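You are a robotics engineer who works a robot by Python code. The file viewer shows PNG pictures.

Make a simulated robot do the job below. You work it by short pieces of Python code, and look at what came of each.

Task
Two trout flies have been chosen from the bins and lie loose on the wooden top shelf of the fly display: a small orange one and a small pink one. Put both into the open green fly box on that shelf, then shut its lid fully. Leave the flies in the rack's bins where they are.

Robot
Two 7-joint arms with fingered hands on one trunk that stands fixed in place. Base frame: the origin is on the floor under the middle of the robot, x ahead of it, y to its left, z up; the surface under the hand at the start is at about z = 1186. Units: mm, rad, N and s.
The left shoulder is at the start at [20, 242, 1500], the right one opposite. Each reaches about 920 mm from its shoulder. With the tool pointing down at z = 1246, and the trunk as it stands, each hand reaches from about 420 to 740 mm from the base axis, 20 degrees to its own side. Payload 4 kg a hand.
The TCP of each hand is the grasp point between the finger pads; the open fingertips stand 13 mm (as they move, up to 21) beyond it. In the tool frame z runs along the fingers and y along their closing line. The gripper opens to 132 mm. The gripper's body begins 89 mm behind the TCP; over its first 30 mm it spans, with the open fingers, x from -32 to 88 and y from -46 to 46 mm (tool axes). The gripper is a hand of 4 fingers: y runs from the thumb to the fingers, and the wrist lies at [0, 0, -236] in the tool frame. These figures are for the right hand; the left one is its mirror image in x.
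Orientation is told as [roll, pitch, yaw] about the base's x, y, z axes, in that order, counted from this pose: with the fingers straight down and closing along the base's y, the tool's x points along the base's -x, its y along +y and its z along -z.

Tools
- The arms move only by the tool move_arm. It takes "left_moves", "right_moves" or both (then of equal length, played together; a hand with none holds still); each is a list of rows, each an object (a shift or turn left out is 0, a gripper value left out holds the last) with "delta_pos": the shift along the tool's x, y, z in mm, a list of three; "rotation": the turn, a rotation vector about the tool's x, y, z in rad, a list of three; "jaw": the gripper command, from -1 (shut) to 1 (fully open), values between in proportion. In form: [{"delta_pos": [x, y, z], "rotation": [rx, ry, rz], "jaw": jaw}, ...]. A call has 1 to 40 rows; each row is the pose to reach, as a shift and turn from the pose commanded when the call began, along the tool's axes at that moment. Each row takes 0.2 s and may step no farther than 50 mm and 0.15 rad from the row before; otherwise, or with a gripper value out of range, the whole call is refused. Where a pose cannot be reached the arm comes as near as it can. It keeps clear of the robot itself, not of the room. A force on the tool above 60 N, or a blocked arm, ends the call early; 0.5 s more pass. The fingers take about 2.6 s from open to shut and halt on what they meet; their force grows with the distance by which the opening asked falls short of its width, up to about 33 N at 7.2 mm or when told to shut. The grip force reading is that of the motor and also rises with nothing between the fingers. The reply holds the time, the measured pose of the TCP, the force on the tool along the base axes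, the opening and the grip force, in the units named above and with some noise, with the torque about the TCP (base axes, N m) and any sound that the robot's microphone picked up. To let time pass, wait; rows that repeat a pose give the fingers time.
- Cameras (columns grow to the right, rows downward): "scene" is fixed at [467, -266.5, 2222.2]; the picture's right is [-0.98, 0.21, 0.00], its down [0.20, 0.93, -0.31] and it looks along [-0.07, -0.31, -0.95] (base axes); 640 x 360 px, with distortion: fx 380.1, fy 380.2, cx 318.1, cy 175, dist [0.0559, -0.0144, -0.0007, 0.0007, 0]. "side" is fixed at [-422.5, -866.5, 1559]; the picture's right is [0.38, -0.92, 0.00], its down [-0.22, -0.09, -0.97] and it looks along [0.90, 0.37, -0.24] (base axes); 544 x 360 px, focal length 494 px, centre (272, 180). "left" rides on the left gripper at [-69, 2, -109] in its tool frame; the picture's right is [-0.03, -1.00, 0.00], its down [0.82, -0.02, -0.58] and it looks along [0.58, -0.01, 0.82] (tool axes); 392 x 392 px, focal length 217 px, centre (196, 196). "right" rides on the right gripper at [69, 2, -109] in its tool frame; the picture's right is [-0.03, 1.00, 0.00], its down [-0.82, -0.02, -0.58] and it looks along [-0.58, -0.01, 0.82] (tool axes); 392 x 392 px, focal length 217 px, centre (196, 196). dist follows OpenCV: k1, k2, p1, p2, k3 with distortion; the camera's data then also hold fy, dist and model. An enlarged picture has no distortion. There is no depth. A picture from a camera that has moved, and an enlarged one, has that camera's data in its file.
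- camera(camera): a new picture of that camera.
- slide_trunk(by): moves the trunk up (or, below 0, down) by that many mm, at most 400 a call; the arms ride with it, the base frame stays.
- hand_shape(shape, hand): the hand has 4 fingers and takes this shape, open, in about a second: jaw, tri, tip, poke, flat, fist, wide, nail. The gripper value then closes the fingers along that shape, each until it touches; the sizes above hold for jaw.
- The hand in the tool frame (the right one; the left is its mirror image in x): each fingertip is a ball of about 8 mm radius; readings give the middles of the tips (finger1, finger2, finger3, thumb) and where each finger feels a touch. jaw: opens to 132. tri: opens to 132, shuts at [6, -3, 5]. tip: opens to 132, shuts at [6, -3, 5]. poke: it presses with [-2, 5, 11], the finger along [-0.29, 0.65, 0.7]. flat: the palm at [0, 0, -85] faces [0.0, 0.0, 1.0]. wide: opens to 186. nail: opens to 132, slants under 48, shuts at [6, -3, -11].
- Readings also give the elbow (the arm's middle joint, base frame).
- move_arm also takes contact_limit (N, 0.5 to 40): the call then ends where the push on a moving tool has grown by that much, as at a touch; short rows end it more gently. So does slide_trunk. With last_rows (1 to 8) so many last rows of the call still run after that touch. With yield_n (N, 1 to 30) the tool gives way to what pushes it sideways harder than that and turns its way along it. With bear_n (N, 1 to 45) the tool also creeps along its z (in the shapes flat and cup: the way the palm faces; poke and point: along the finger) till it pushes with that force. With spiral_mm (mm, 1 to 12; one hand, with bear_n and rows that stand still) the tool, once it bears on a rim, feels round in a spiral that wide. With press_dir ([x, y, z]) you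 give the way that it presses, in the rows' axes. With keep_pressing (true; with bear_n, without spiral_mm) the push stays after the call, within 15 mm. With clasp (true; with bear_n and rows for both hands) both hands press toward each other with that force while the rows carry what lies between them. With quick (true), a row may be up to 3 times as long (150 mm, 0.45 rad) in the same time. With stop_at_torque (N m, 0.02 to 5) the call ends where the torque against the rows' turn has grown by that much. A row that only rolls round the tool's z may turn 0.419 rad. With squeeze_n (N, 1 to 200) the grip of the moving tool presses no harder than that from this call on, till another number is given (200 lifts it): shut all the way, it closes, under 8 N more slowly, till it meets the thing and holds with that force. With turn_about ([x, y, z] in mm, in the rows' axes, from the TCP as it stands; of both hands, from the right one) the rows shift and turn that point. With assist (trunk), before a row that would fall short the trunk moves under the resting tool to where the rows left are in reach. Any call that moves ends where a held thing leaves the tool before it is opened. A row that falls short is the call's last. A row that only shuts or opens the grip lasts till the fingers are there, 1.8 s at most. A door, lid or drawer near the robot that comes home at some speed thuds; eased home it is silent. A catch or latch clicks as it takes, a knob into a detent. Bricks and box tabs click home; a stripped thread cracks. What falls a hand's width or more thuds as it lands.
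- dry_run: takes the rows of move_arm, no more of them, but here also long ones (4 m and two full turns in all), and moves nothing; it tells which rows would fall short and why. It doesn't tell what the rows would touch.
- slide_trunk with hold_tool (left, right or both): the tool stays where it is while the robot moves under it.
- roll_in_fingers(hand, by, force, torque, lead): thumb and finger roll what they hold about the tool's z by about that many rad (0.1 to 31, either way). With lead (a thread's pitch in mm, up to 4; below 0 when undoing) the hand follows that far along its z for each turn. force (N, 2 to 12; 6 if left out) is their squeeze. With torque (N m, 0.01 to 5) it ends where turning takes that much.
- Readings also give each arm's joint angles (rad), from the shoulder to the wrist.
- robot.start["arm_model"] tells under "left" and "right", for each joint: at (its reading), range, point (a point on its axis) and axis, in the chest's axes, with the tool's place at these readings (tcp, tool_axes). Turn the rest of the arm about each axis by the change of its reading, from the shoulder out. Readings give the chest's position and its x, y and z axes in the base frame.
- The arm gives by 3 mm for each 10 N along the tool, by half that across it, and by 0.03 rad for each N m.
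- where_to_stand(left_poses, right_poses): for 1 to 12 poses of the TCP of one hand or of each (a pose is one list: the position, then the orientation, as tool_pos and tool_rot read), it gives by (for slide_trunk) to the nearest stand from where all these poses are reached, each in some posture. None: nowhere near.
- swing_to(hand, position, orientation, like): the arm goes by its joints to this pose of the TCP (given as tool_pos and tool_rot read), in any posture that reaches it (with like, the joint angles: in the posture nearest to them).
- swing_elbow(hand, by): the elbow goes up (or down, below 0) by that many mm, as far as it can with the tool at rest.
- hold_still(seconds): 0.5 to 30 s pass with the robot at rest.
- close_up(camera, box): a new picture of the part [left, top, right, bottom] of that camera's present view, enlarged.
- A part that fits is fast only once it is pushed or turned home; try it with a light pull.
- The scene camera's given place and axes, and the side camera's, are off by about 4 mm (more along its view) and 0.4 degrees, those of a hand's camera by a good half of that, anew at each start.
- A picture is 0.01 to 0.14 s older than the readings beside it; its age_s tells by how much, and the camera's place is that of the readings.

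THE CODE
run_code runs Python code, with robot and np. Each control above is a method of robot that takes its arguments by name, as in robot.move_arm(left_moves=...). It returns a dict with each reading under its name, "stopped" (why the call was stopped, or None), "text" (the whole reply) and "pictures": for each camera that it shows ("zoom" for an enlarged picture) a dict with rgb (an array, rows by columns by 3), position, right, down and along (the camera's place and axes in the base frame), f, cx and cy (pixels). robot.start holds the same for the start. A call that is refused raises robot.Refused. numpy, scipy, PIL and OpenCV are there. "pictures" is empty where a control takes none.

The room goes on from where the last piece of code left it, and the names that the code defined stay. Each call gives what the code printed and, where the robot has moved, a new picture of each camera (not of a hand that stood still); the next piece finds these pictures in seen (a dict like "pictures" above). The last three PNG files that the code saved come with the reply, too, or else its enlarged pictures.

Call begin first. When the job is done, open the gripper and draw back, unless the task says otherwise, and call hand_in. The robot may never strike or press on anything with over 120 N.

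Request:
begin()

```text
The code runs in /workdir/runs/start0.
t: 0.0
left_tool_pos: [321.7, -54.6, 1495.6]
left_tool_rot: [0.0, 0.0, 0.001]
left_contact_force: [-1.0, -0.6, 1.2]
left_ft_torque: [0.01, -0.02, -0.02]
left_grip_width: 132.3
left_grip_force: 0.1
left_shape: jaw
left_fingertips: [[-17.9, 73.9, 4.8], [17.9, 73.7, 4.9], [18.4, -74.7, 4.3], [-18.1, -74.2, 5.0]]
left_joint angles: [2.183, 0.171, -1.52, 1.754, -0.949, 1.606, 0.038]
left_elbow: [307.6, 270.2, 1703.4]
right_tool_pos: [313.0, -442.0, 1488.7]
right_tool_rot: [0.001, 0.0, 0.0]
right_contact_force: [-0.6, 0.8, 0.3]
right_ft_torque: [0.01, -0.03, 0.02]
right_grip_width: 131.9
right_grip_force: 0.1
right_shape: jaw
right_fingertips: [[17.3, 73.7, 4.8], [-17.2, 74.1, 4.8], [-18.5, -73.5, 5.7], [18.7, -73.5, 4.5]]
right_joint angles: [0.253, 2.114, 0.065, 1.997, -0.949, 1.641, 1.967]
right_elbow: [5.9, -543.9, 1685.7]
trunk travel left (down, up): [-725.0, 30.0]
chest position: [0.9, -0.3, 1498.2]
chest axes: [[1.0, -0.0002, -0.0008], [0.0002, 1.0, 0.0001], [0.0008, -0.0001, 1.0]]
at 0 s; pictures: scene, right, left, side
```

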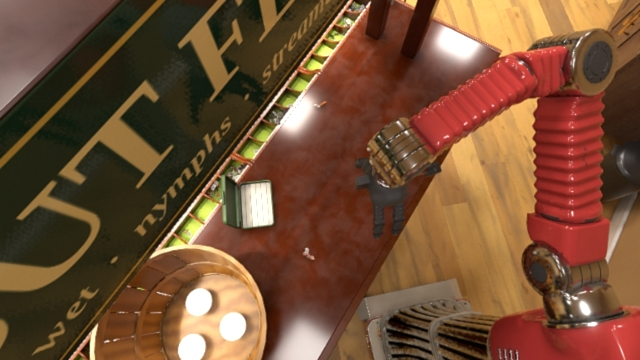

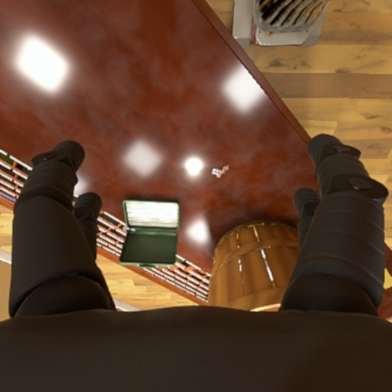

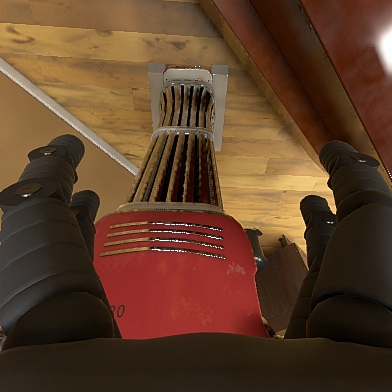

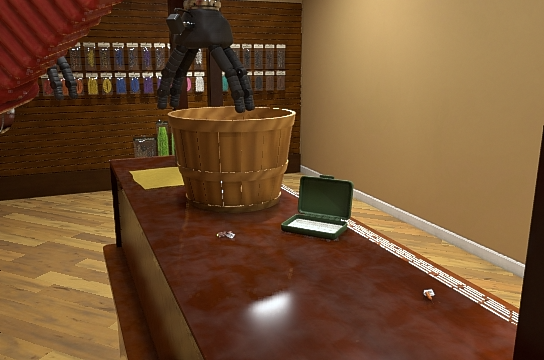

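```python
import numpy as np, json
from PIL import Image
print(robot.start.keys())
for k,v in robot.start['pictures'].items():
    print(k,{a:(b if a!='rgb' else b.shape) for a,b in v.items()})
print(robot.start['arm_model'])
def save(p,name):
    Image.fromarray(np.asarray(p['rgb']).astype(np.uint8)).save(name)
z1=robot.close_up(camera='scene',box=[200,160,340,270])['pictures']['zoom']; save(z1,'z1.png')
z2=robot.close_up(camera='scene',box=[280,74,360,134])['pictures']['zoom']; save(z2,'z2.png')
z3=robot.close_up(camera='side',box=[200,160,380,260])['pictures']['zoom']; save(z3,'z3.png')
print({a:(b if a!='rgb' else b.shape) for a,b in z1.items()})
```

```text
dict_keys(['stopped', 'text', 't', 'left_tool_pos', 'left_tool_rot', 'left_contact_force', 'left_ft_torque', 'left_grip_width', 'left_grip_force', 'left_shape', 'left_fingertips', 'left_joint angles', 'left_elbow', 'right_tool_pos', 'right_tool_rot', 'right_contact_force', 'right_ft_torque', 'right_grip_width', 'right_grip_force', 'right_shape', 'right_fingertips', 'right_joint angles', 'right_elbow', 'trunk travel left (down, up)', 'chest position', 'chest axes', 'pictures', 'arm_model'])
scene {'position': array([ 467. , -266.5, 2222.2]), 'right': array([-0.9779,  0.2088,  0.    ]), 'down': array([ 0.1984,  0.9291, -0.312 ]), 'along': array([-0.0652, -0.3051, -0.9501]), 'f': 380.1, 'cx': 318.1, 'cy': 175.0, 'fy': 380.2, 'dist': array([ 0.0559, -0.0144, -0.0007,  0.0007,  0.    ]), 'model': 'radial', 'age_s': 0.123, 'rgb': (360, 640, 3)}
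right {'position': array([ 244.2, -440.8, 1598.2]), 'right': array([ 2.510e-02,  9.997e-01, -3.000e-04]), 'down': array([ 0.816 , -0.0203,  0.5777]), 'along': array([ 0.5775, -0.0147, -0.8163]), 'f': 217.1, 'cx': 196.0, 'cy': 196.0, 'age_s': 0.108, 'rgb': (392, 392, 3)}
left {'position': array([ 391.5,  -52.1, 1603.9]), 'right': array([ 0.0255, -0.9997, -0.001 ]), 'down': array([-0.8154, -0.0213,  0.5785]), 'along': array([-0.5783, -0.0139, -0.8158]), 'f': 217.1, 'cx': 196.0, 'cy': 196.0, 'age_s': 0.123, 'rgb': (392, 392, 3)}
side {'position': array([-422.5, -866.5, 1559. ]), 'right': array([ 0.3805, -0.9248,  0.    ]), 'down': array([-0.2228, -0.0917, -0.9705]), 'along': array([ 0.8975,  0.3693, -0.241 ]), 'f': 494.5, 'cx': 272.0, 'cy': 180.0, 'age_s': 0.117, 'rgb': (360, 544, 3)}
{'left': {'at': [2.18288, 0.17157, -1.51948, 1.75336, -0.94928, 1.60535, 0.03822], 'range': [[-1.15192, 2.96706], [-0.40143, 2.56563], [-2.56563, 2.56563], [0.03491, 2.51327], [-2.86234, 2.86234], [-2.00713, 2.00713], [-3.00197, 3.00197]], 'point': [[19.2, 170.5, 1.5], [19.2, 242.5, 1.5], [104.7, 260.6, 61.6], [307.7, 272.5, 206.1], [328.7, 167.9, 227.7], [320.3, -53.8, 235.5], [320.3, -53.8, 180.5]], 'axis': [[0.0, -1.0, 0.0001], [-0.5749, 0.0001, 0.8182], [-0.8062, -0.1707, -0.5665], [0.5814, -0.0506, -0.8121], [0.0381, 0.9987, -0.0349], [0.9993, -0.0381, 0.0007], [-0.0007, 0.0004, 1.0]], 'slides': [False, False, False, False, False, False, False], 'tcp': [320.4, -53.9, -0.9], 'tool_axes': [[-1.0, 0.0, -0.0007], [0.0, 1.0, -0.0004], [0.0007, -0.0004, -1.0]]}, 'right': {'at': [0.25255, 2.11377, 0.0651, 1.99718, -0.94894, 1.63974, 1.96681], 'range': [[-1.15192, 2.96706], [-0.40143, 2.56563], [-2.56563, 2.56563], [0.03491, 2.51327], [-2.86234, 2.86234], [-2.00713, 2.00713], [-3.00197, 3.00197]],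 'point': [[19.2, -170.3, 1.5], [19.2, -242.3, 1.5], [5.5, -333.1, 54.6], [2.8, -544.0, 187.8], [107.4, -527.4, 213.0], [311.7, -442.0, 228.5], [311.8, -442.0, 173.5]], 'axis': [[0.0, -1.0, 0.0001], [-0.9681, 0.0, -0.2504], [-0.1294, -0.8561, 0.5003], [-0.277, 0.5157, 0.8108], [0.9204, 0.3848, 0.0697], [-0.3857, 0.9226, -0.0001], [0.0007, 0.0002, -1.0]], 'slides': [False, False, False, False, False, False, False], 'tcp': [311.9, -442.0, -7.9], 'tool_axes': [[-1.0, 0.0, -0.0007], [0.0, 1.0, 0.0002], [0.0007, 0.0002, -1.0]]}}
{'position': array([ 467. , -266.5, 2222.2]), 'right': array([-0.9779,  0.2088,  0.    ]), 'down': array([ 0.1984,  0.9291, -0.312 ]), 'along': array([-0.0652, -0.3051, -0.9501]), 'f': 1241.4, 'cx': 476.1, 'cy': 49.0, 'age_s': 0.123, 'rgb': (358, 640, 3)}
at 0 s; pictures: z1.png, z2.png, z3.png
```

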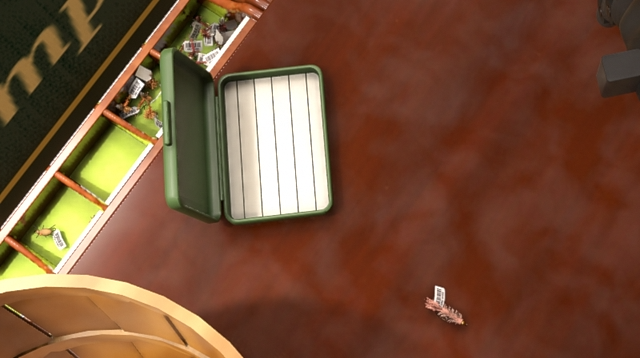

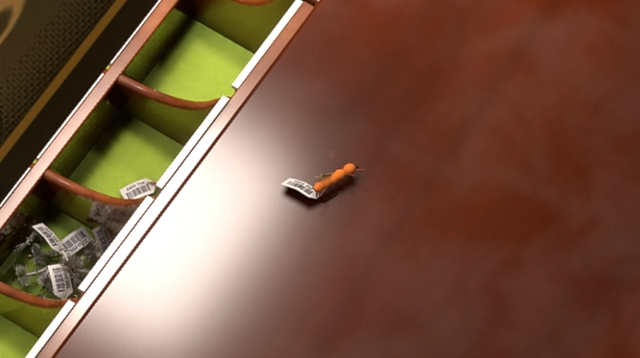

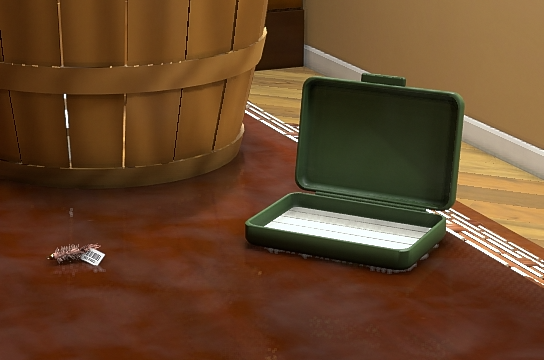

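```python
import cv2
from scipy.spatial.transform import Rotation as Rot
def ray(p,u,v):
    f=p['f']; fy=p.get('fy',f)
    if p.get('dist') is not None:
        K=np.array([[f,0,p['cx']],[0,fy,p['cy']],[0,0,1.]])
        x,y=cv2.undistortPoints(np.array([[[u,v]]],float),K,np.asarray(p['dist'],float))[0,0]
    else:
        x=(u-p['cx'])/f; y=(v-p['cy'])/fy
    d=x*np.asarray(p['right'])+y*np.asarray(p['down'])+np.asarray(p['along'])
    return np.asarray(p['position'],float),d/np.linalg.norm(d)
def onz(p,u,v,z):
    o,d=ray(p,u,v); return o+d*(z-o[2])/d[2]
def tri(*rs):
    A=np.zeros((3,3));b=np.zeros(3)
    for o,d in rs:
        M=np.eye(3)-np.outer(d,d);A+=M;b+=M@o
    x=np.linalg.solve(A,b)
    return x,[round(float(np.linalg.norm(np.cross(x-o,d))),1) for o,d in rs]
def proj(p,X):
    d=np.asarray(X,float)-p['position']
    z=d@p['along']; x=d@p['right']/z; y=d@p['down']/z
    if p.get('dist') is not None:
        k1,k2,p1,p2,k3=p['dist']; r2=x*x+y*y; s=1+k1*r2+k2*r2*r2+k3*r2**3
        x,y=x*s+2*p1*x*y+p2*(r2+2*x*x), y*s+p1*(r2+2*y*y)+2*p2*x*y
    return np.array([p['cx']+p['f']*x,p['cy']+p.get('fy',p['f'])*y])
np.set_printoptions(precision=1,suppress=True)
print('pink',tri(ray(z1,446,311),ray(z3,74,254)))
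print('pink onz',onz(z1,446,311,1190))
print('orange',onz(z2,335,177,1190),onz(z2,318,187,1190),onz(z2,354,167,1190))
S=robot.start['pictures']
print('orange tri',tri(ray(z2,335,177),ray(S['side'],429,294)))
for n,a,b in [('front-left corner',(331,210),(246,222)),('front right',(320,67),(408,252))]:
    print(n,tri(ray(z1,*a),ray(z3,*b)))
z4=robot.close_up(camera='scene',box=[280,238,340,272])['pictures']['zoom']; save(z4,'z1.png')
z5=robot.close_up(camera='side',box=[390,270,470,320])['pictures']['zoom']; save(z5,'z2.png')
z6=robot.close_up(camera='right',box=[110,140,250,280])['pictures']['zoom']; save(z6,'z3.png')
```

```text
pink (array([ 469. , -385.4, 1187.2]), [3.1, 3.1])
pink onz [ 467.4 -382.4 1190. ]
orange [ 335.4 -818.  1190. ] [ 345.1 -814.3 1190. ] [ 324.8 -821.6 1190. ]
orange tri (array([ 336.4, -820.6, 1192.3]), [3.5, 3.5])
front-left corner (array([ 546.1, -486.1, 1199.4]), [4.1, 4.1])
front right (array([ 533.7, -611.9, 1197.5]), [4.2, 4.2])
at 0 s; pictures: z1.png, z2.png, z3.png
```

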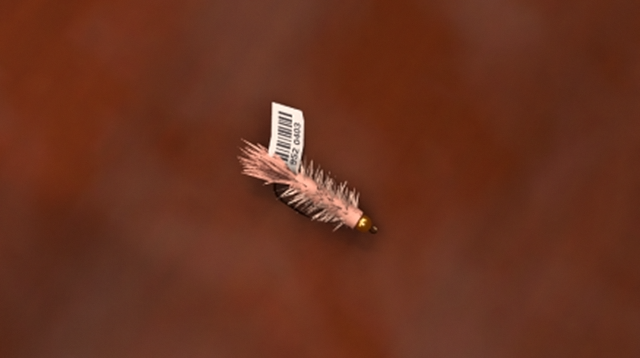

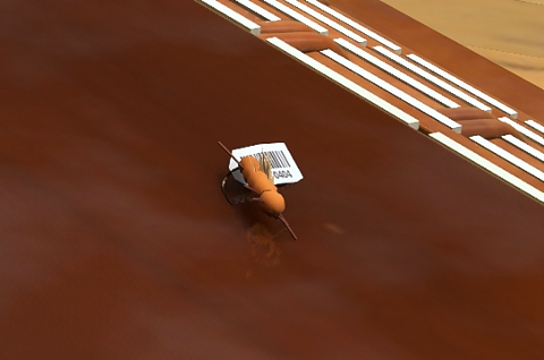

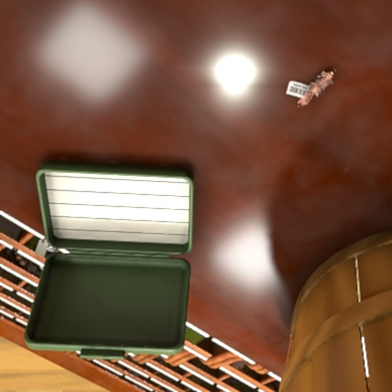

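```python
sc=S['scene']
print('pink head',onz(z4,375,229,1189),'tail',onz(z4,243,153,1189),'tag',onz(z4,288,105,1189), 'body',onz(z4,325,200,1189))
print('pink tri right cam',tri(ray(z4,364,224),ray(z6,332,73)))
for n,uv in dict(post1=(375,37),post2=(412,55),far1=(355,30),far2=(195,243),near1=(500,52),near2=(325,358)).items():
    print(n,onz(sc,*uv,1186))
print('box corners (scene z1) z=1203')
for uv in [(331,213),(321,65),(220,76),(226,224)]: print(onz(z1,*uv,1203))
print('tri box right')
for a,b in [((331,213),(194,174)),((321,65),(36,166)),((220,76),(48,252)),((226,224),(192,254)),((166,207),(184,352)),((162,50),(26,346))]:
    print(tri(ray(z1,*a),ray(z6,*b)))
for z in (1600,1700,1800,1900):
    print(z,'sign bottom',onz(sc,345,0,z),onz(sc,60,358,z),'top',onz(sc,120,0,z),onz(sc,0,112,z))
z7=robot.close_up(camera='side',box=[100,0,400,200])['pictures']['zoom']; save(z7,'z1.png')
z8=robot.close_up(camera='scene',box=[300,0,520,124])['pictures']['zoom']; save(z8,'z2.png')
```

```text
pink head [ 453.2 -368.  1189. ] tail [ 481.9 -393.4 1189. ] tag [ 468.4 -402.8 1189. ] body [ 464.  -377.6 1189. ]
pink tri right cam (array([ 457.4, -373.7, 1187. ]), [4.2, 4.2])
post1 [  118.8 -1018.8  1186. ]
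post2 [  21.6 -928.3 1186. ]
far1 [  175.4 -1058.6  1186. ]
far2 [ 760.5 -479.9 1186. ]
near1 [-248.9 -877.9 1186. ]
near2 [ 478.2 -133.6 1186. ]
box corners (scene z1) z=1203
[ 544.4 -479.1 1203. ]
[ 530.6 -607.5 1203. ]
[ 617.  -615.8 1203. ]
[ 630.8 -488.2 1203. ]
tri box right
(array([ 545.6, -484.2, 1194.2]), [3.2, 3.2])
(array([ 530.4, -611.2, 1200.4]), [2.7, 2.7])
(array([ 615.5, -616.1, 1211.3]), [3.0, 3.0])
(array([ 631.7, -491.9, 1199.9]), [3.0, 3.0])
(array([ 661. , -495.6, 1283.5]), [2.4, 2.4])
(array([ 646.2, -621. , 1286.7]), [2.7, 2.7])
1600 sign bottom [ 294.8 -815.4 1600. ] [ 849.3 -271.  1600. ] top [ 731.5 -903.8 1600. ] [ 949.2 -697.6 1600. ]
1700 sign bottom [ 322.5 -727.2 1700. ] [ 787.9 -270.3 1700. ] top [ 689.  -801.4 1700. ] [ 871.7 -628.3 1700. ]
1800 sign bottom [ 350.2 -639.  1800. ] [ 726.4 -269.6 1800. ] top [ 646.5 -699.  1800. ] [ 794.2 -559.1 1800. ]
1900 sign bottom [ 377.8 -550.7 1900. ] [ 665.  -268.8 1900. ] top [ 604.  -596.5 1900. ] [ 716.7 -489.8 1900. ]
at 0 s; pictures: z1.png, z2.png
```

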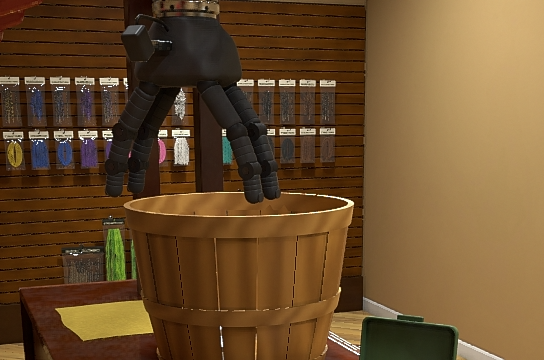

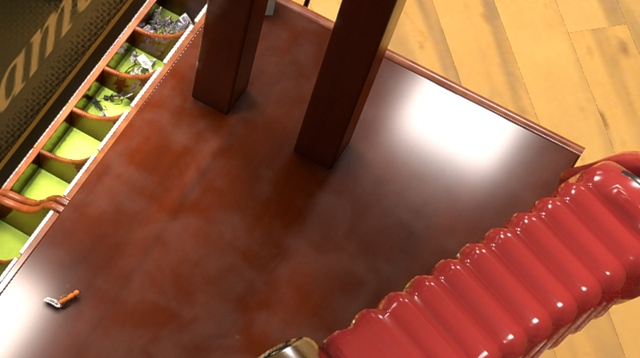

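```python
R0=np.diag([-1.,1,-1])
def Rof(rpy): return Rot.from_euler('xyz',rpy).as_matrix()@R0
def rpyof(R): return Rot.from_matrix(R@R0.T).as_euler('xyz')
last=robot.start
def pose(r=None,h='right'):
    r=r or last
    return np.array(r[h+'_tool_pos'],float),Rof(r[h+'_tool_rot'])
cmd={'right':pose(h='right'),'left':pose(h='left')}
def show(r,h='right'):
    print('t',r['t'],'stop',r['stopped'],'| pos',r[h+'_tool_pos'],'rot',r[h+'_tool_rot'],'F',r[h+'_contact_force'],'w',r[h+'_grip_width'],'gf',r[h+'_grip_force'])
    print('   tips',r[h+'_fingertips'],'elbow',r[h+'_elbow'],'q',r[h+'_joint angles'])
    known=('t:','left_','right_','trunk','chest')
    for l in r['text'].split('\n'):
        if not l.startswith(known) or 'touch' in l: print('   >>',l)
def rows_to(targets,h='right',step=30,rstep=0.12,jaw=None):
    p0,Rc=cmd[h]; rows=[]; pp,Rp=p0,Rc
    for p,R in targets:
        p=np.asarray(p,float); R=Rp if R is None else R
        rv=Rot.from_matrix(Rp.T@R).as_rotvec()
        n=max(1,int(np.ceil(max(np.linalg.norm(p-pp)/step,np.linalg.norm(rv)/rstep))))
        for i in range(1,n+1):
            pi=pp+(p-pp)*i/n; Ri=Rp@Rot.from_rotvec(rv*i/n).as_matrix()
            row={'delta_pos':[float(a) for a in Rc.T@(pi-p0)],'rotation':[float(a) for a in Rot.from_matrix(Rc.T@Ri).as_rotvec()]}
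            if jaw is not None: row['jaw']=float(jaw)
            rows.append(row)
        pp,Rp=p,R
    return rows,(pp,Rp)
def go(targets,h='right',step=30,rstep=0.12,jaw=None,hold=0,quiet=False,**kw):
    global last
    rows,end=rows_to(targets,h,step,rstep,jaw)
    rows+= [dict(rows[-1]) for _ in range(hold)]
    r=robot.move_arm(**{h+'_moves':rows},**kw); last=r
    if r['stopped'] or 'bear_n' in kw or 'yield_n' in kw: cmd[h]=pose(r,h)
    else: cmd[h]=end
    if not quiet: show(r,h)
    return r
def dry(targets,h='right',step=50,rstep=0.15):
    rows,end=rows_to(targets,h,step,rstep)
    r=robot.dry_run(**{h+'_moves':rows}); print(r['text']); return r
def jw(w): return 2*w/132-1
last=robot.hand_shape(shape='nail',hand='right'); print(last['text'])
Rp=Rof([0,0,np.radians(-41)])
dry([([464,-378,1400],Rp),([464,-378,1190],Rp),([464,-378,1300],Rp),([575,-530,1300],Rof([0,0,0])),([575,-530,1200],None)])
```

```text
t: 0.9
left_tool_pos: [322.6, -53.5, 1495.1]
left_tool_rot: [0.0, 0.002, 0.001]
left_contact_force: [0.3, 0.6, 0.2]
left_ft_torque: [0.01, 0.04, 0.0]
left_grip_width: 132.3
left_grip_force: 0.1
left_shape: jaw
left_fingertips: [[-17.9, 73.9, 4.8], [17.9, 73.7, 4.9], [18.4, -74.7, 4.3], [-18.1, -74.2, 5.0]]
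left_joint angles: [2.182, 0.171, -1.52, 1.756, -0.949, 1.604, 0.038]
left_elbow: [307.6, 270.2, 1703.4]
right_tool_pos: [313.9, -441.6, 1487.6]
right_tool_rot: [0.001, 0.002, 0.0]
right_contact_force: [-0.6, 0.5, -0.3]
right_ft_torque: [0.0, -0.01, 0.0]
right_grip_width: 131.9
right_grip_force: 0.0
right_shape: nail
right_fingertips: [[17.3, 73.7, 4.8], [-17.2, 74.1, 4.8], [-18.5, -73.5, 5.7], [18.7, -73.5, 4.5]]
right_joint angles: [0.253, 2.114, 0.065, 1.998, -0.949, 1.639, 1.967]
right_elbow: [5.9, -543.9, 1685.7]
trunk travel left (down, up): [-725.0, 30.0]
chest position: [0.9, -0.3, 1498.2]
chest axes: [[1.0, -0.0002, -0.0008], [0.0002, 1.0, 0.0001], [0.0008, -0.0001, 1.0]]
every row is in reach
right fingertips at the last pose, as now bent (base frame): [[557.0, -456.0, 1196.0], [593.0, -456.0, 1196.0], [593.0, -604.0, 1196.0], [557.0, -604.0, 1196.0]]
at 1 s; pictures: scene, side
```

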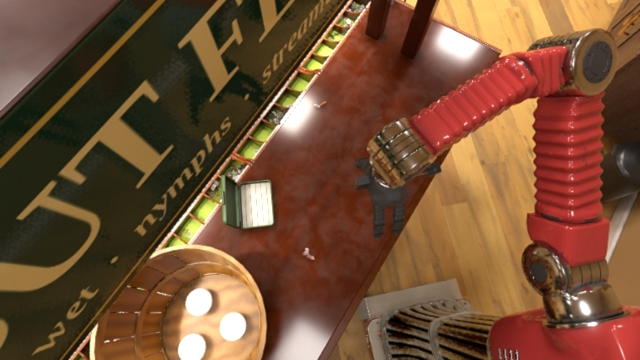

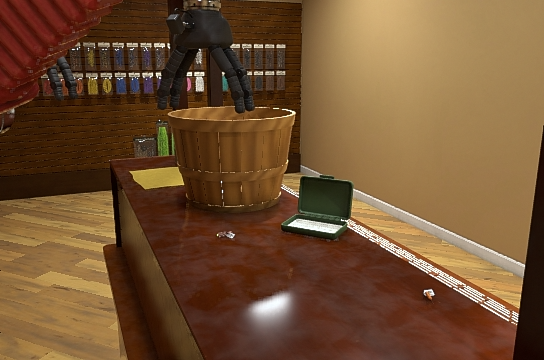

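```python
r=go([([440,-385,1330],Rp)],jaw=jw(22),hold=5)
r=go([([458,-372,1270],Rp)],hold=2)
c1=robot.camera(camera='right')['pictures']['right']
z1=robot.close_up(camera='right',box=[130,100,262,232])['pictures']['zoom']; save(z1,'z1.png')
z2=robot.close_up(camera='side',box=[160,140,330,253])['pictures']['zoom']; save(z2,'z2.png')
```

```text
t 4.7 stop None | pos [439.3, -384.6, 1332.5] rot [-0.005, -0.002, -0.716] F [1.0, 0.4, -0.3] w 21.5 gf 0.1
   tips [[17.7, 20.1, -11.1], [-18.1, 18.9, -10.9], [-18.3, -18.3, -11.2], [17.8, -19.5, -11.4]] elbow [165.2, -484.9, 1715.3] q [-0.471, 2.372, 0.213, 1.89, -0.946, 1.054, 2.719]
   >> right joints allow a turn about the tool's z of: [0.349, -5.934]
t 6.1 stop None | pos [456.7, -371.0, 1268.7] rot [0.001, 0.001, -0.716] F [-0.1, -1.2, 0.2] w 21.5 gf 0.1
   tips [[17.7, 20.1, -11.1], [-18.1, 18.9, -10.9], [-18.3, -18.3, -11.2], [17.8, -19.5, -11.4]] elbow [208.1, -471.0, 1695.0] q [-0.648, 2.419, 0.232, 1.869, -0.981, 0.901, 2.763]
   >> right joints allow a turn about the tool's z of: [0.349, -5.934]
at 6 s; pictures: scene, right, side, z1.png, z2.png
```

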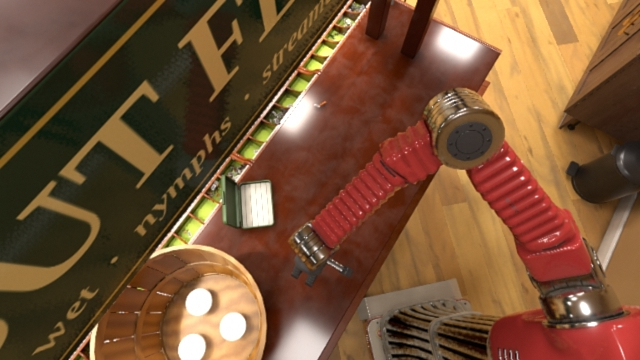

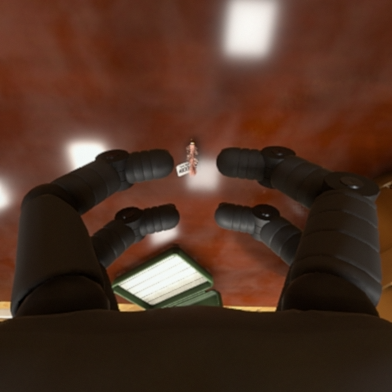

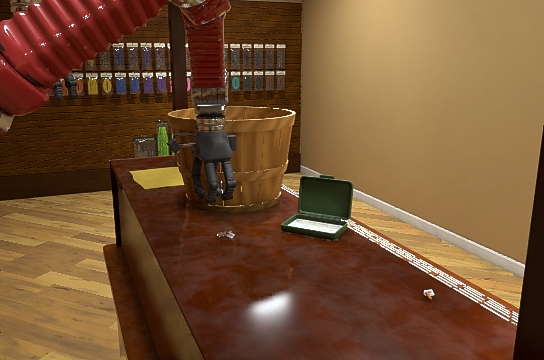

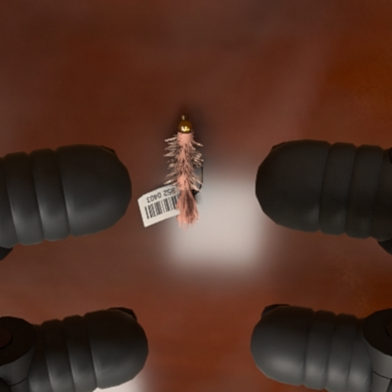

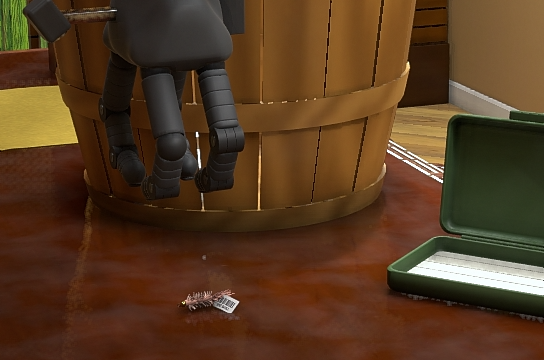

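```python
for z in (1186,1189,1192):
    print(z,'bead',onz(z1,186,126,z),'mid',onz(z1,185,163,z),'tail',onz(z1,188,224,z))
print('tri bead right-right',tri(ray(z1,186,126),ray(z6,332,73)))
print('tri bead right-scene',tri(ray(z1,186,126),ray(z4,364,224)))
print('tri bead right-side',tri(ray(z1,186,126),ray(z2,185,303)))
p,R=pose()
for tp in last['right_fingertips']: print(p+R@np.array(tp), proj(z1,p+R@np.array(tp)))
zp1=z1
r=go([(cmd['right'][0],None)],jaw=-1,hold=3,squeeze_n=5)
z1=robot.close_up(camera='right',box=[130,100,262,232])['pictures']['zoom']; save(z1,'z1.png')
z2=robot.close_up(camera='side',box=[180,160,260,213])['pictures']['zoom']; save(z2,'z2.png')
r=go([(cmd['right'][0],None)],jaw=jw(20),hold=2)
```

```text
1186 bead [ 459.9 -377.8 1186. ] mid [ 468.8 -386.5 1186. ] tail [ 486.  -401.2 1186. ]
1189 bead [ 459.1 -377.  1189. ] mid [ 467.8 -385.6 1189. ] tail [ 484.8 -400.  1189. ]
1192 bead [ 458.2 -376.1 1192. ] mid [ 466.9 -384.6 1192. ] tail [ 483.5 -398.8 1192. ]
tri bead right-right (array([ 459.5, -377.5, 1186.9]), [0.1, 0.1])
tri bead right-scene (array([ 454.7, -369.7, 1208.5]), [2.2, 2.2])
tri bead right-side (array([ 459.4, -377.3, 1188.3]), [0.2, 0.2])
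[ 456.5 -344.2 1279.8] [310.3 190.6]
[ 482.8 -368.6 1279.6] [290.8 349. ]
[ 458.5 -396.8 1279.9] [108.1 354.6]
[ 430.5 -374.  1280.1] [ 78.9 196.5]
t 7.9 stop None | pos [456.7, -371.1, 1268.8] rot [0.001, 0.001, -0.716] F [0.3, 0.9, -0.1] w 0.0 gf 5.6
   tips [[17.2, 4.5, -10.6], [-18.2, 6.3, -10.9], [-17.7, -6.2, -11.0], [17.8, -7.4, -10.8]] elbow [208.1, -471.0, 1695.0] q [-0.646, 2.419, 0.232, 1.869, -0.981, 0.901, 2.763]
   >> right joints allow a turn about the tool's z of: [0.349, -5.934]
t 9.3 stop None | pos [456.7, -371.1, 1268.8] rot [0.001, 0.001, -0.716] F [-0.6, -0.7, -0.5] w 19.3 gf 0.0
   tips [[18.1, 17.9, -10.5], [-18.2, 18.1, -10.5], [-18.4, -18.5, -11.1], [18.3, -18.5, -11.1]] elbow [208.1, -471.0, 1695.0] q [-0.646, 2.419, 0.232, 1.869, -0.981, 0.901, 2.763]
   >> right joints allow a turn about the tool's z of: [0.349, -5.934]
at 9 s; pictures: scene, side, z1.png, z2.png
```

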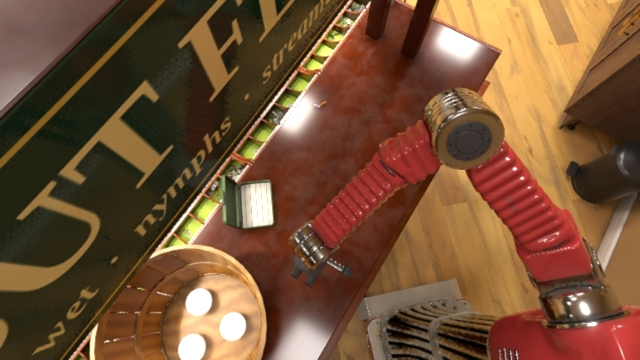

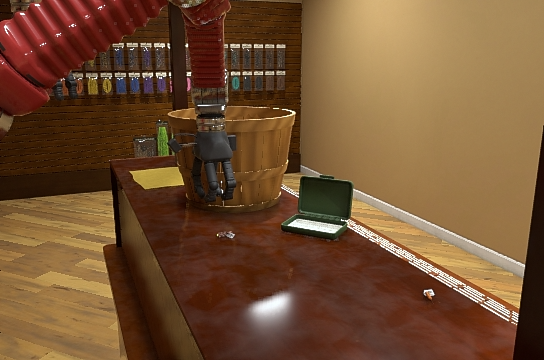

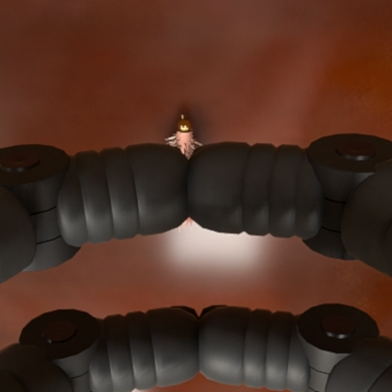

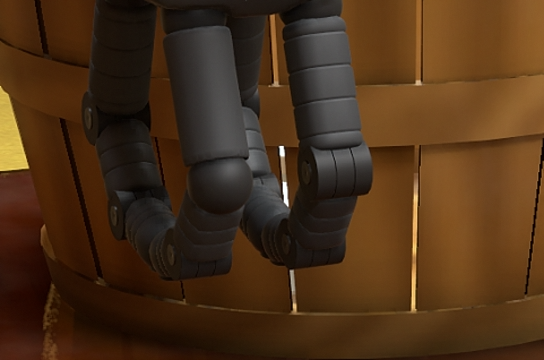

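```python
def tcp_for(pt,R,off=(18,0,0)): return np.asarray(pt,float)-R@np.array(off,float)
T=tcp_for([466.3,-383.8,1205],Rp)
r=go([([T[0],T[1],1250],Rp),(T,Rp)],step=15,hold=2)
z1=robot.close_up(camera='right',box=[130,100,262,232])['pictures']['zoom']; save(z1,'z1.png')
z2=robot.close_up(camera='side',box=[186,200,266,253])['pictures']['zoom']; save(z2,'z2.png')
p,R=pose(); tp=np.array(last['right_fingertips']); mid=p+R@((tp[0]+tp[3])/2); print(mid, proj(z1,[mid[0],mid[1],1188]))
```

```text
t 11.2 stop None | pos [479.4, -395.0, 1204.1] rot [0.001, 0.0, -0.716] F [-0.1, 0.1, 0.4] w 19.3 gf 0.0
   tips [[18.1, 17.9, -10.5], [-18.2, 18.1, -10.5], [-18.4, -18.5, -11.1], [18.3, -18.5, -11.1]] elbow [240.0, -473.3, 1654.0] q [-0.843, 2.41, 0.25, 1.738, -1.009, 0.81, 2.7]
   >> right joints allow a turn about the tool's z of: [0.349, -5.76]
[ 465.5 -383.3 1214.9] [198.7 126.8]
at 11 s; pictures: scene, right, side, z1.png, z2.png
```

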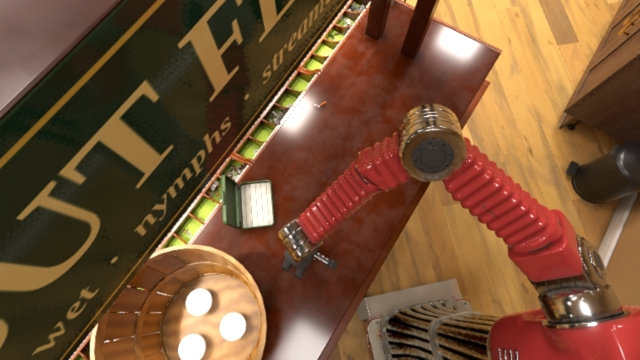

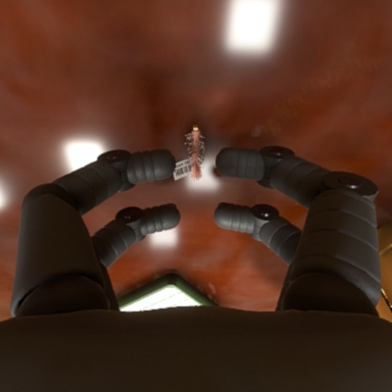

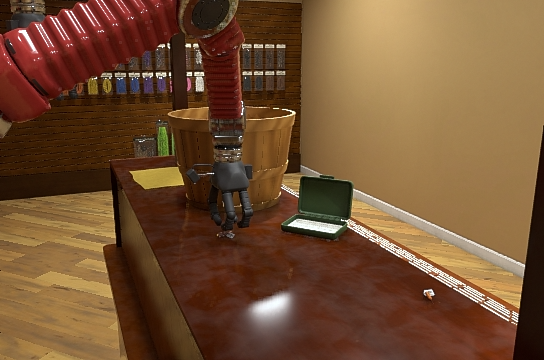

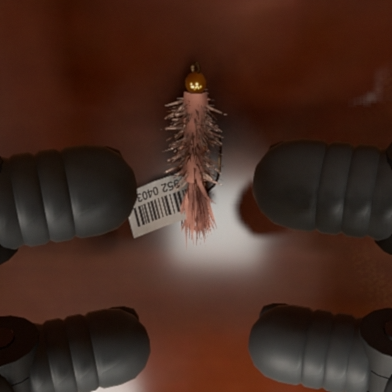

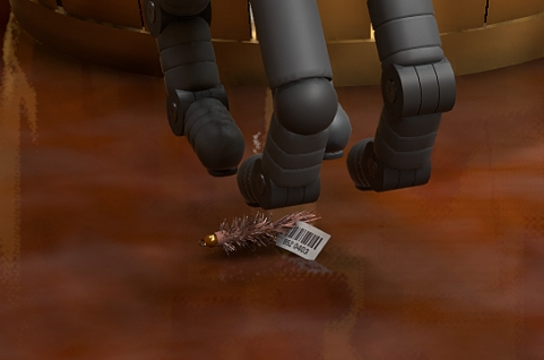

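```python
r=go([([T[0],T[1],1190],Rp)],step=5,contact_limit=3)
r=go([([T[0],T[1],1176],Rp)],step=1.5,contact_limit=2.5)
print(r['text'])
z1=robot.close_up(camera='right',box=[130,100,262,232])['pictures']['zoom']; save(z1,'z1.png')
z2=robot.close_up(camera='side',box=[186,200,266,253])['pictures']['zoom']; save(z2,'z2.png')
```

```text
t 12.2 stop None | pos [480.4, -394.9, 1190.6] rot [0.001, 0.001, -0.716] F [0.3, 0.4, 1.0] w 19.3 gf 0.1
   tips [[18.1, 17.9, -10.5], [-18.2, 18.1, -10.5], [-18.4, -18.5, -11.1], [18.3, -18.5, -11.1]] elbow [247.5, -471.2, 1647.2] q [-0.881, 2.419, 0.25, 1.726, -1.014, 0.78, 2.704]
   >> right joints allow a turn about the tool's z of: [0.349, -5.76]
t 14.3 stop stopped in row 8 (right hand): the force on the tool changed by as much as was asked; the commanded pose now lies on the row's line, as far along as the tool got | pos [479.7, -396.3, 1181.5] rot [0.001, 0.0, -0.716] F [0.5, -0.6, 2.2] w 19.7 gf 0.0
   tips [[18.1, 17.9, -10.5], [-18.2, 18.1, -10.5], [-18.4, -18.5, -11.1], [18.3, -18.5, -11.1]] elbow [248.8, -469.5, 1641.8] q [-0.901, 2.414, 0.26, 1.724, -1.031, 0.773, 2.716]
   >> right_touch: [[18.1, 16.3, -2.6], [-18.2, 17.8, -2.4], [-17.9, -18.3, -4.0], -]
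   >> right joints allow a turn about the tool's z of: [0.349, -5.76]
   >> stopped in row 8 (right hand): the force on the tool changed by as much as was asked; the commanded pose now lies on the row's line, as far along as the tool got
t: 14.3
left_tool_pos: [323.0, -53.5, 1495.3]
left_tool_rot: [0.0, 0.002, 0.001]
left_contact_force: [0.0, 0.9, 0.4]
left_ft_torque: [-0.02, -0.01, -0.04]
left_grip_width: 132.3
left_grip_force: 0.0
left_shape: jaw
left_fingertips: [[-17.9, 73.9, 4.8], [17.9, 73.7, 4.9], [18.4, -74.7, 4.3], [-18.1, -74.2, 5.0]]
left_joint angles: [2.182, 0.171, -1.52, 1.752, -0.949, 1.606, 0.038]
left_elbow: [308.5, 270.0, 1701.8]
right_tool_pos: [479.7, -396.3, 1181.5]
right_tool_rot: [0.001, 0.0, -0.716]
right_contact_force: [0.5, -0.6, 2.2]
right_ft_torque: [0.0, 0.0, 0.0]
right_grip_width: 19.7
right_grip_force: 0.0
right_shape: nail
right_fingertips: [[18.1, 17.9, -10.5], [-18.2, 18.1, -10.5], [-18.4, -18.5, -11.1], [18.3, -18.5, -11.1]]
right_touch: [[18.1, 16.3, -2.6], [-18.2, 17.8, -2.4], [-17.9, -18.3, -4.0], -]
right_joint angles: [-0.901, 2.414, 0.26, 1.724, -1.031, 0.773, 2.716]
right_elbow: [248.8, -469.5, 1641.8]
right joints allow a turn about the tool's z of: [0.349, -5.76]
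trunk travel left (down, up): [-725.0, 31.0]
chest position: [1.0, -0.2, 1497.7]
chest axes: [[1.0, 0.0, -0.0009], [0.0, 1.0, 0.0], [0.0009, 0.0, 1.0]]
stopped in row 8 (right hand): the force on the tool changed by as much as was asked; the commanded pose now lies on the row's line, as far along as the tool got
at 14 s; pictures: scene, right, side, z1.png, z2.png
```

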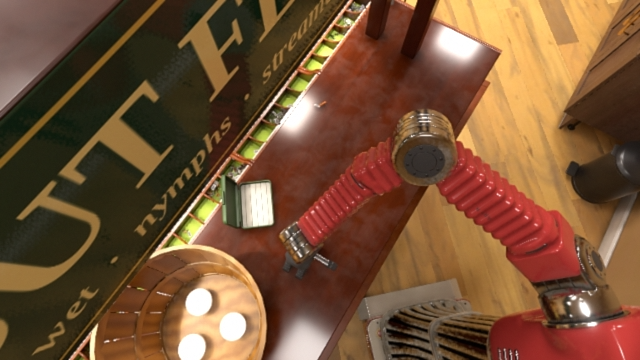

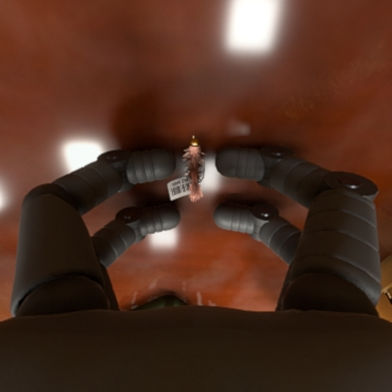

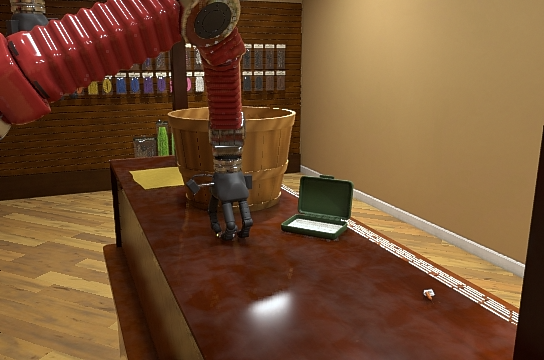

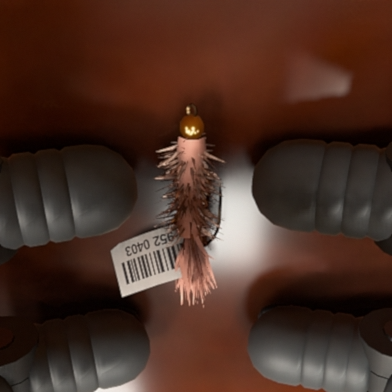

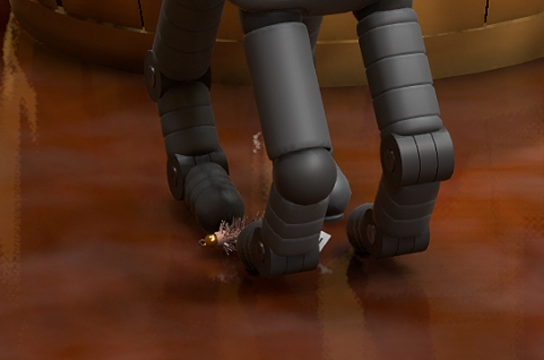

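```python
r=go([(cmd['right'][0],None)],jaw=-1,hold=3,squeeze_n=5,bear_n=3)
z1=robot.close_up(camera='right',box=[130,100,262,232])['pictures']['zoom']; save(z1,'z1.png')
p=cmd['right'][0]
r=go([(p+[0,0,32],Rp)],step=8,hold=1)
z2=robot.close_up(camera='right',box=[130,100,262,232])['pictures']['zoom']; save(z2,'z2.png')
z3=robot.close_up(camera='side',box=[186,200,266,253])['pictures']['zoom']; save(z3,'z3.png')
```

```text
t 15.6 stop None | pos [478.0, -396.7, 1183.1] rot [0.001, 0.0, -0.716] F [-0.4, 0.0, 2.2] w 5.8 gf 5.0
   tips [[17.5, 12.1, -10.8], [-17.7, 6.0, -11.4], [-17.5, -6.0, -11.1], [18.0, -13.2, -11.4]] elbow [248.8, -469.5, 1641.8] q [-0.897, 2.412, 0.257, 1.73, -1.033, 0.771, 2.716]
   >> right_touch: [[19.9, 7.2, -10.2], -, -, [17.9, -8.1, -9.1]]
   >> right joints allow a turn about the tool's z of: [0.349, -5.76]
t 16.8 stop None | pos [478.1, -396.7, 1213.8] rot [0.001, 0.0, -0.716] F [0.4, -1.0, -0.4] w 4.8 gf 5.5
   tips [[17.7, 12.4, -11.1], [-17.7, 6.0, -11.4], [-17.7, -5.6, -12.0], [18.0, -13.2, -11.4]] elbow [235.7, -474.7, 1661.5] q [-0.819, 2.405, 0.251, 1.742, -1.004, 0.833, 2.697]
   >> right_touch: [[19.2, 5.9, -9.8], -, -, [18.0, -6.4, -10.6]]
   >> right joints allow a turn about the tool's z of: [0.349, -5.76]
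at 17 s; pictures: scene, right, side, z1.png, z2.png, z3.png
```

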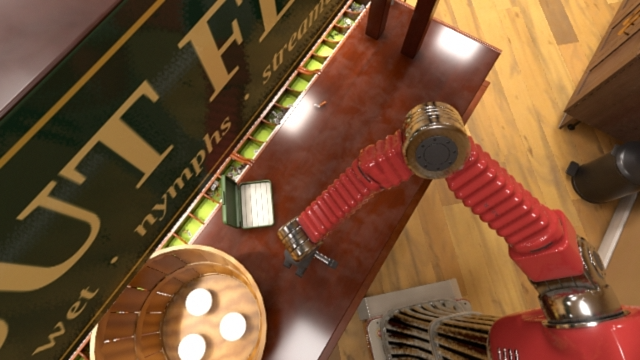

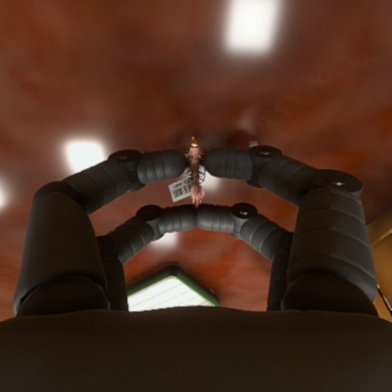

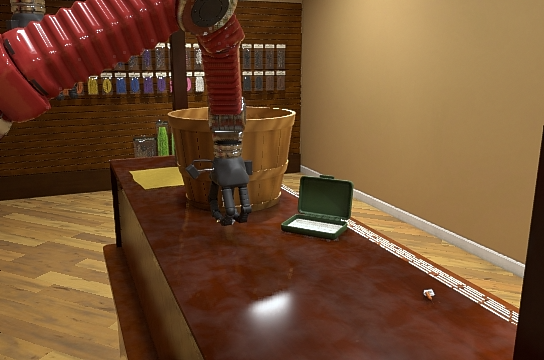

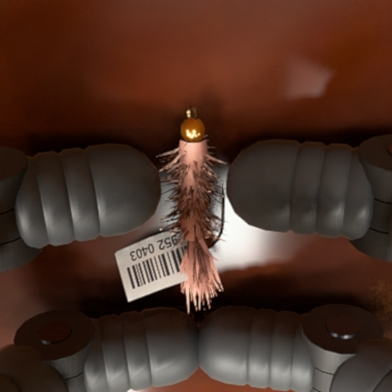

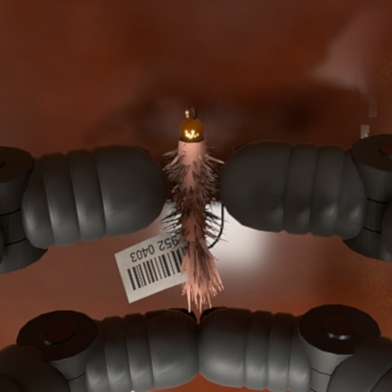

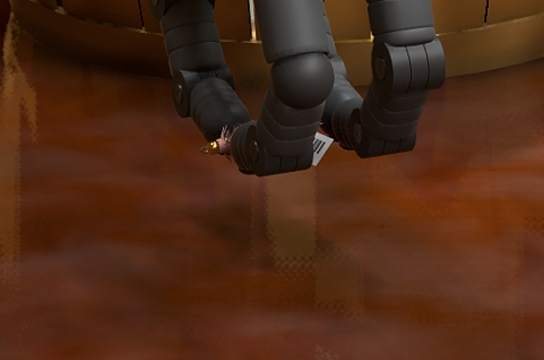

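```python
Rb=Rof([0,0,np.radians(-6.8)])
p=cmd['right'][0]
r=go([([p[0],p[1],1265],Rp),([500,-470,1265],Rof([0,0,np.radians(-20)])),([540,-540,1265],Rb)],step=15,rstep=0.06,hold=2)
z1=robot.close_up(camera='right',box=[96,100,296,300])['pictures']['zoom']; save(z1,'z1.png')
z2=robot.close_up(camera='side',box=[255,160,375,250])['pictures']['zoom']; save(z2,'z2.png')
```

```text
t 20.8 stop None | pos [539.6, -540.3, 1263.8] rot [-0.005, -0.001, -0.119] F [0.3, -0.8, 0.0] w 4.8 gf 4.6
   tips [[17.7, 12.4, -11.1], [-17.7, 6.0, -11.4], [-17.7, -5.6, -12.0], [18.0, -13.2, -11.4]] elbow [232.6, -503.8, 1614.3] q [-0.962, 2.279, 0.421, 1.194, -0.925, 1.164, 1.655]
   >> right_touch: [[18.6, 5.8, -10.6], -, -, [18.1, -6.8, -11.0]]
   >> right joints allow a turn about the tool's z of: [1.571, -4.712]
at 21 s; pictures: scene, right, side, z1.png, z2.png
```

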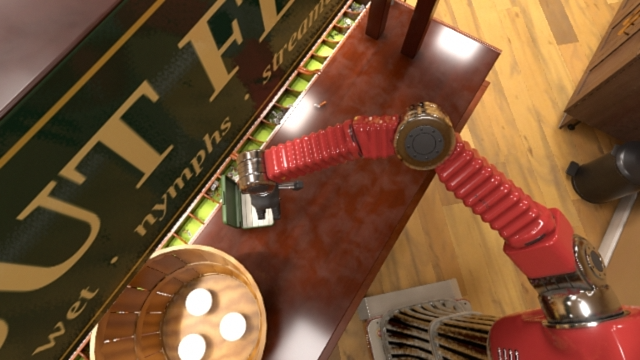

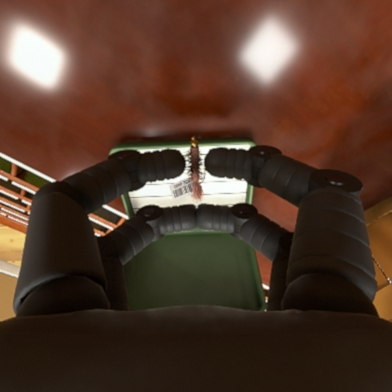

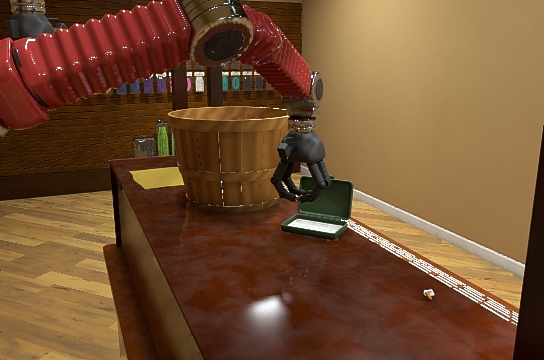

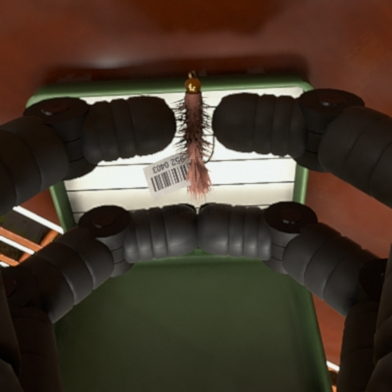

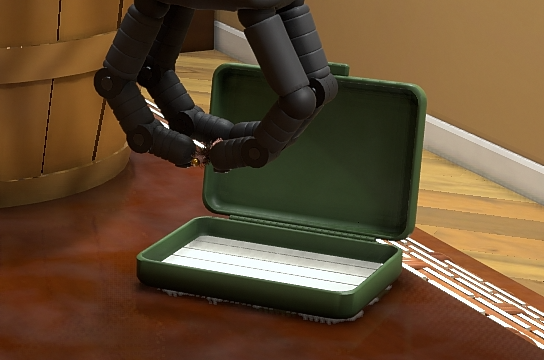

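```python
for z in (1199,1202):
    print(z)
    print(' side',[onz(z2,*uv,z)[:2] for uv in [(135,255),(351,294),(405,250),(197,215)]])
    print(' right front edge',[onz(z1,*uv,z)[:2] for uv in [(50,85),(290,75)]],'left side',[onz(z1,*uv,z)[:2] for uv in [(27,105),(62,222)]],'right side',[onz(z1,*uv,z)[:2] for uv in [(313,92),(306,200)]])
    print(' start right',[onz(z6,*uv,z)[:2] for uv in [(194,174),(36,166),(48,252),(192,254)]])
zb1,zb2=z1,z2
```

```text
1199
 side [array([ 551.7, -486.7]), array([ 536.5, -614.7]), array([ 617.3, -623.7]), array([ 633.2, -494.2])]
 right front edge [array([ 530.6, -600.5]), array([ 540.4, -499.3])] left side [array([ 538. , -613.6]), array([ 604.4, -619.9])] right side [array([ 549.4, -489.7]), array([ 607.5, -492.3])]
 start right [array([ 543. , -486.8]), array([ 531.6, -614.7]), array([ 627.8, -625. ]), array([ 633.5, -495. ])]
1202
 side [array([ 543.6, -489.9]), array([ 528.5, -616.8]), array([ 608.7, -625.7]), array([ 624.4, -497.3])]
 right front edge [array([ 529.5, -599.3]), array([ 539.2, -499.9])] left side [array([ 536.8, -612.1]), array([ 602. , -618.3])] right side [array([ 548. , -490.4]), array([ 605.1, -493. ])]
 start right [array([ 540.7, -486.5]), array([ 529.5, -613.4]), array([ 624.9, -623.7]), array([ 630.6, -494.5])]
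at 21 s; pictures: none, as the robot has not moved
```

```python
yb=np.radians(-6.2); Rb=Rof([0,0,yb]); bx=np.array([np.cos(yb),np.sin(yb),0]); by=np.array([-np.sin(yb),np.cos(yb),0]); BC=np.array([580.5,-555,0])
def B(a,b,z): return BC+a*bx+b*by+np.array([0,0,z])
r=go([(B(2,6,1250),Rb),(B(2,6,1206),Rb)],step=10,hold=2)
z1=robot.close_up(camera='right',box=[46,60,346,360])['pictures']['zoom']; save(z1,'z1.png')
z2=robot.close_up(camera='side',box=[265,175,365,250])['pictures']['zoom']; save(z2,'z2.png')
```

```text
t 23.0 stop None | pos [580.7, -549.2, 1215.4] rot [-0.003, -0.005, -0.11] F [0.2, 0.1, 0.4] w 4.7 gf 5.8
   tips [[17.7, 12.4, -11.1], [-17.7, 6.0, -11.4], [-17.7, -5.6, -12.0], [18.0, -13.2, -11.4]] elbow [305.0, -434.5, 1589.2] q [-1.155, 2.559, 0.065, 0.899, -0.332, 1.047, 1.33]
   >> right_touch: [[19.6, 6.2, -9.9], -, -, [17.9, -7.4, -10.5]]
   >> right hand out of reach, approached as far as the arm can: row 10 (row 10: joint 1, 2 at its end (1 is at the shoulder); short by 10.0 mm and 0.0 rad)
   >> right joints allow a turn about the tool's z of: [1.571, -4.363]
at 23 s; pictures: scene, right, side, z1.png, z2.png
```

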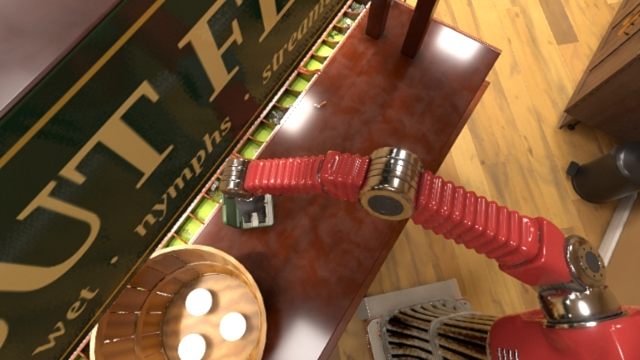

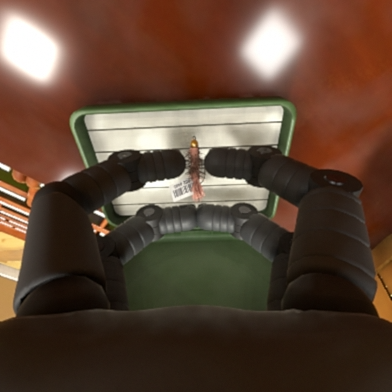

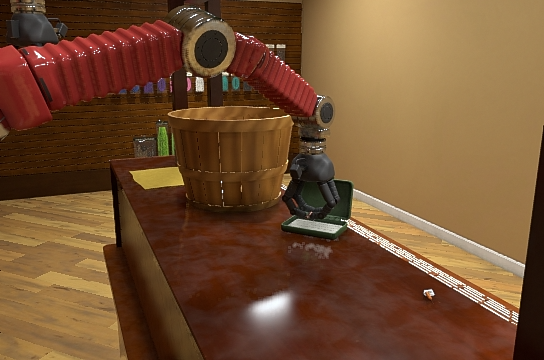

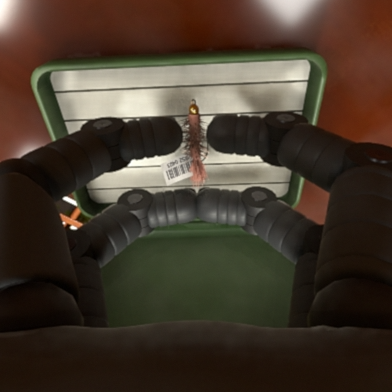

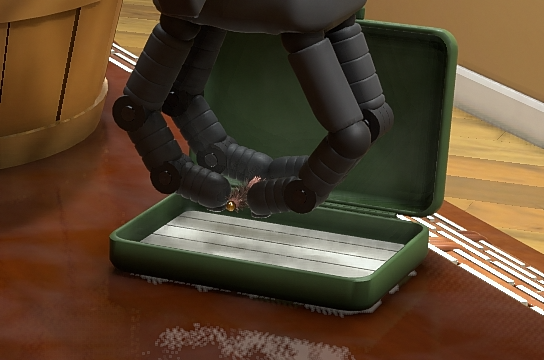

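```python
cmd['right']=(pose()[0],Rb)
r=go([(cmd['right'][0]+[0,0,30],Rb)],step=10,hold=1)
r=robot.slide_trunk(by=-110,hold_tool='right'); last=r; show(r); print(r['chest position'],r['left_tool_pos'])
cmd['right']=(pose()[0],pose()[1]); cmd['left']=pose(h='left')
dry([(B(2,6,1230),Rb),(B(2,6,1185),Rb)])
```

```text
t 24.2 stop None | pos [581.5, -549.5, 1245.4] rot [-0.005, -0.005, -0.11] F [0.1, -0.4, 0.3] w 4.7 gf 5.0
   tips [[17.7, 12.4, -11.1], [-17.7, 6.0, -11.4], [-17.7, -5.6, -12.0], [18.0, -13.2, -11.4]] elbow [289.4, -441.4, 1602.5] q [-1.094, 2.525, 0.126, 0.915, -0.435, 1.105, 1.375]
   >> right_touch: [[19.1, 6.6, -10.1], -, -, [17.8, -6.2, -11.0]]
   >> right joints allow a turn about the tool's z of: [1.571, -4.538]
t 26.4 stop None | pos [582.1, -549.4, 1245.4] rot [-0.005, -0.004, -0.11] F [-0.6, -0.5, -0.4] w 4.7 gf 4.7
   tips [[17.7, 12.4, -11.1], [-17.7, 6.0, -11.4], [-17.7, -5.6, -12.0], [18.0, -13.2, -11.4]] elbow [276.6, -435.0, 1541.7] q [-0.925, 2.552, 0.105, 0.864, -0.447, 1.306, 1.37]
   >> right_touch: [[18.8, 5.9, -10.6], -, -, [17.8, -6.5, -11.4]]
[4.8, -0.5, 1387.2] [323.4, -54.7, 1384.9]
every row is in reach
right fingertips at the last pose, as now bent (base frame): [[566.0, -535.0, 1196.0], [601.0, -545.0, 1196.0], [600.0, -557.0, 1197.0], [564.0, -560.0, 1196.0]]
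at 26 s; pictures: scene, right, left, side
```

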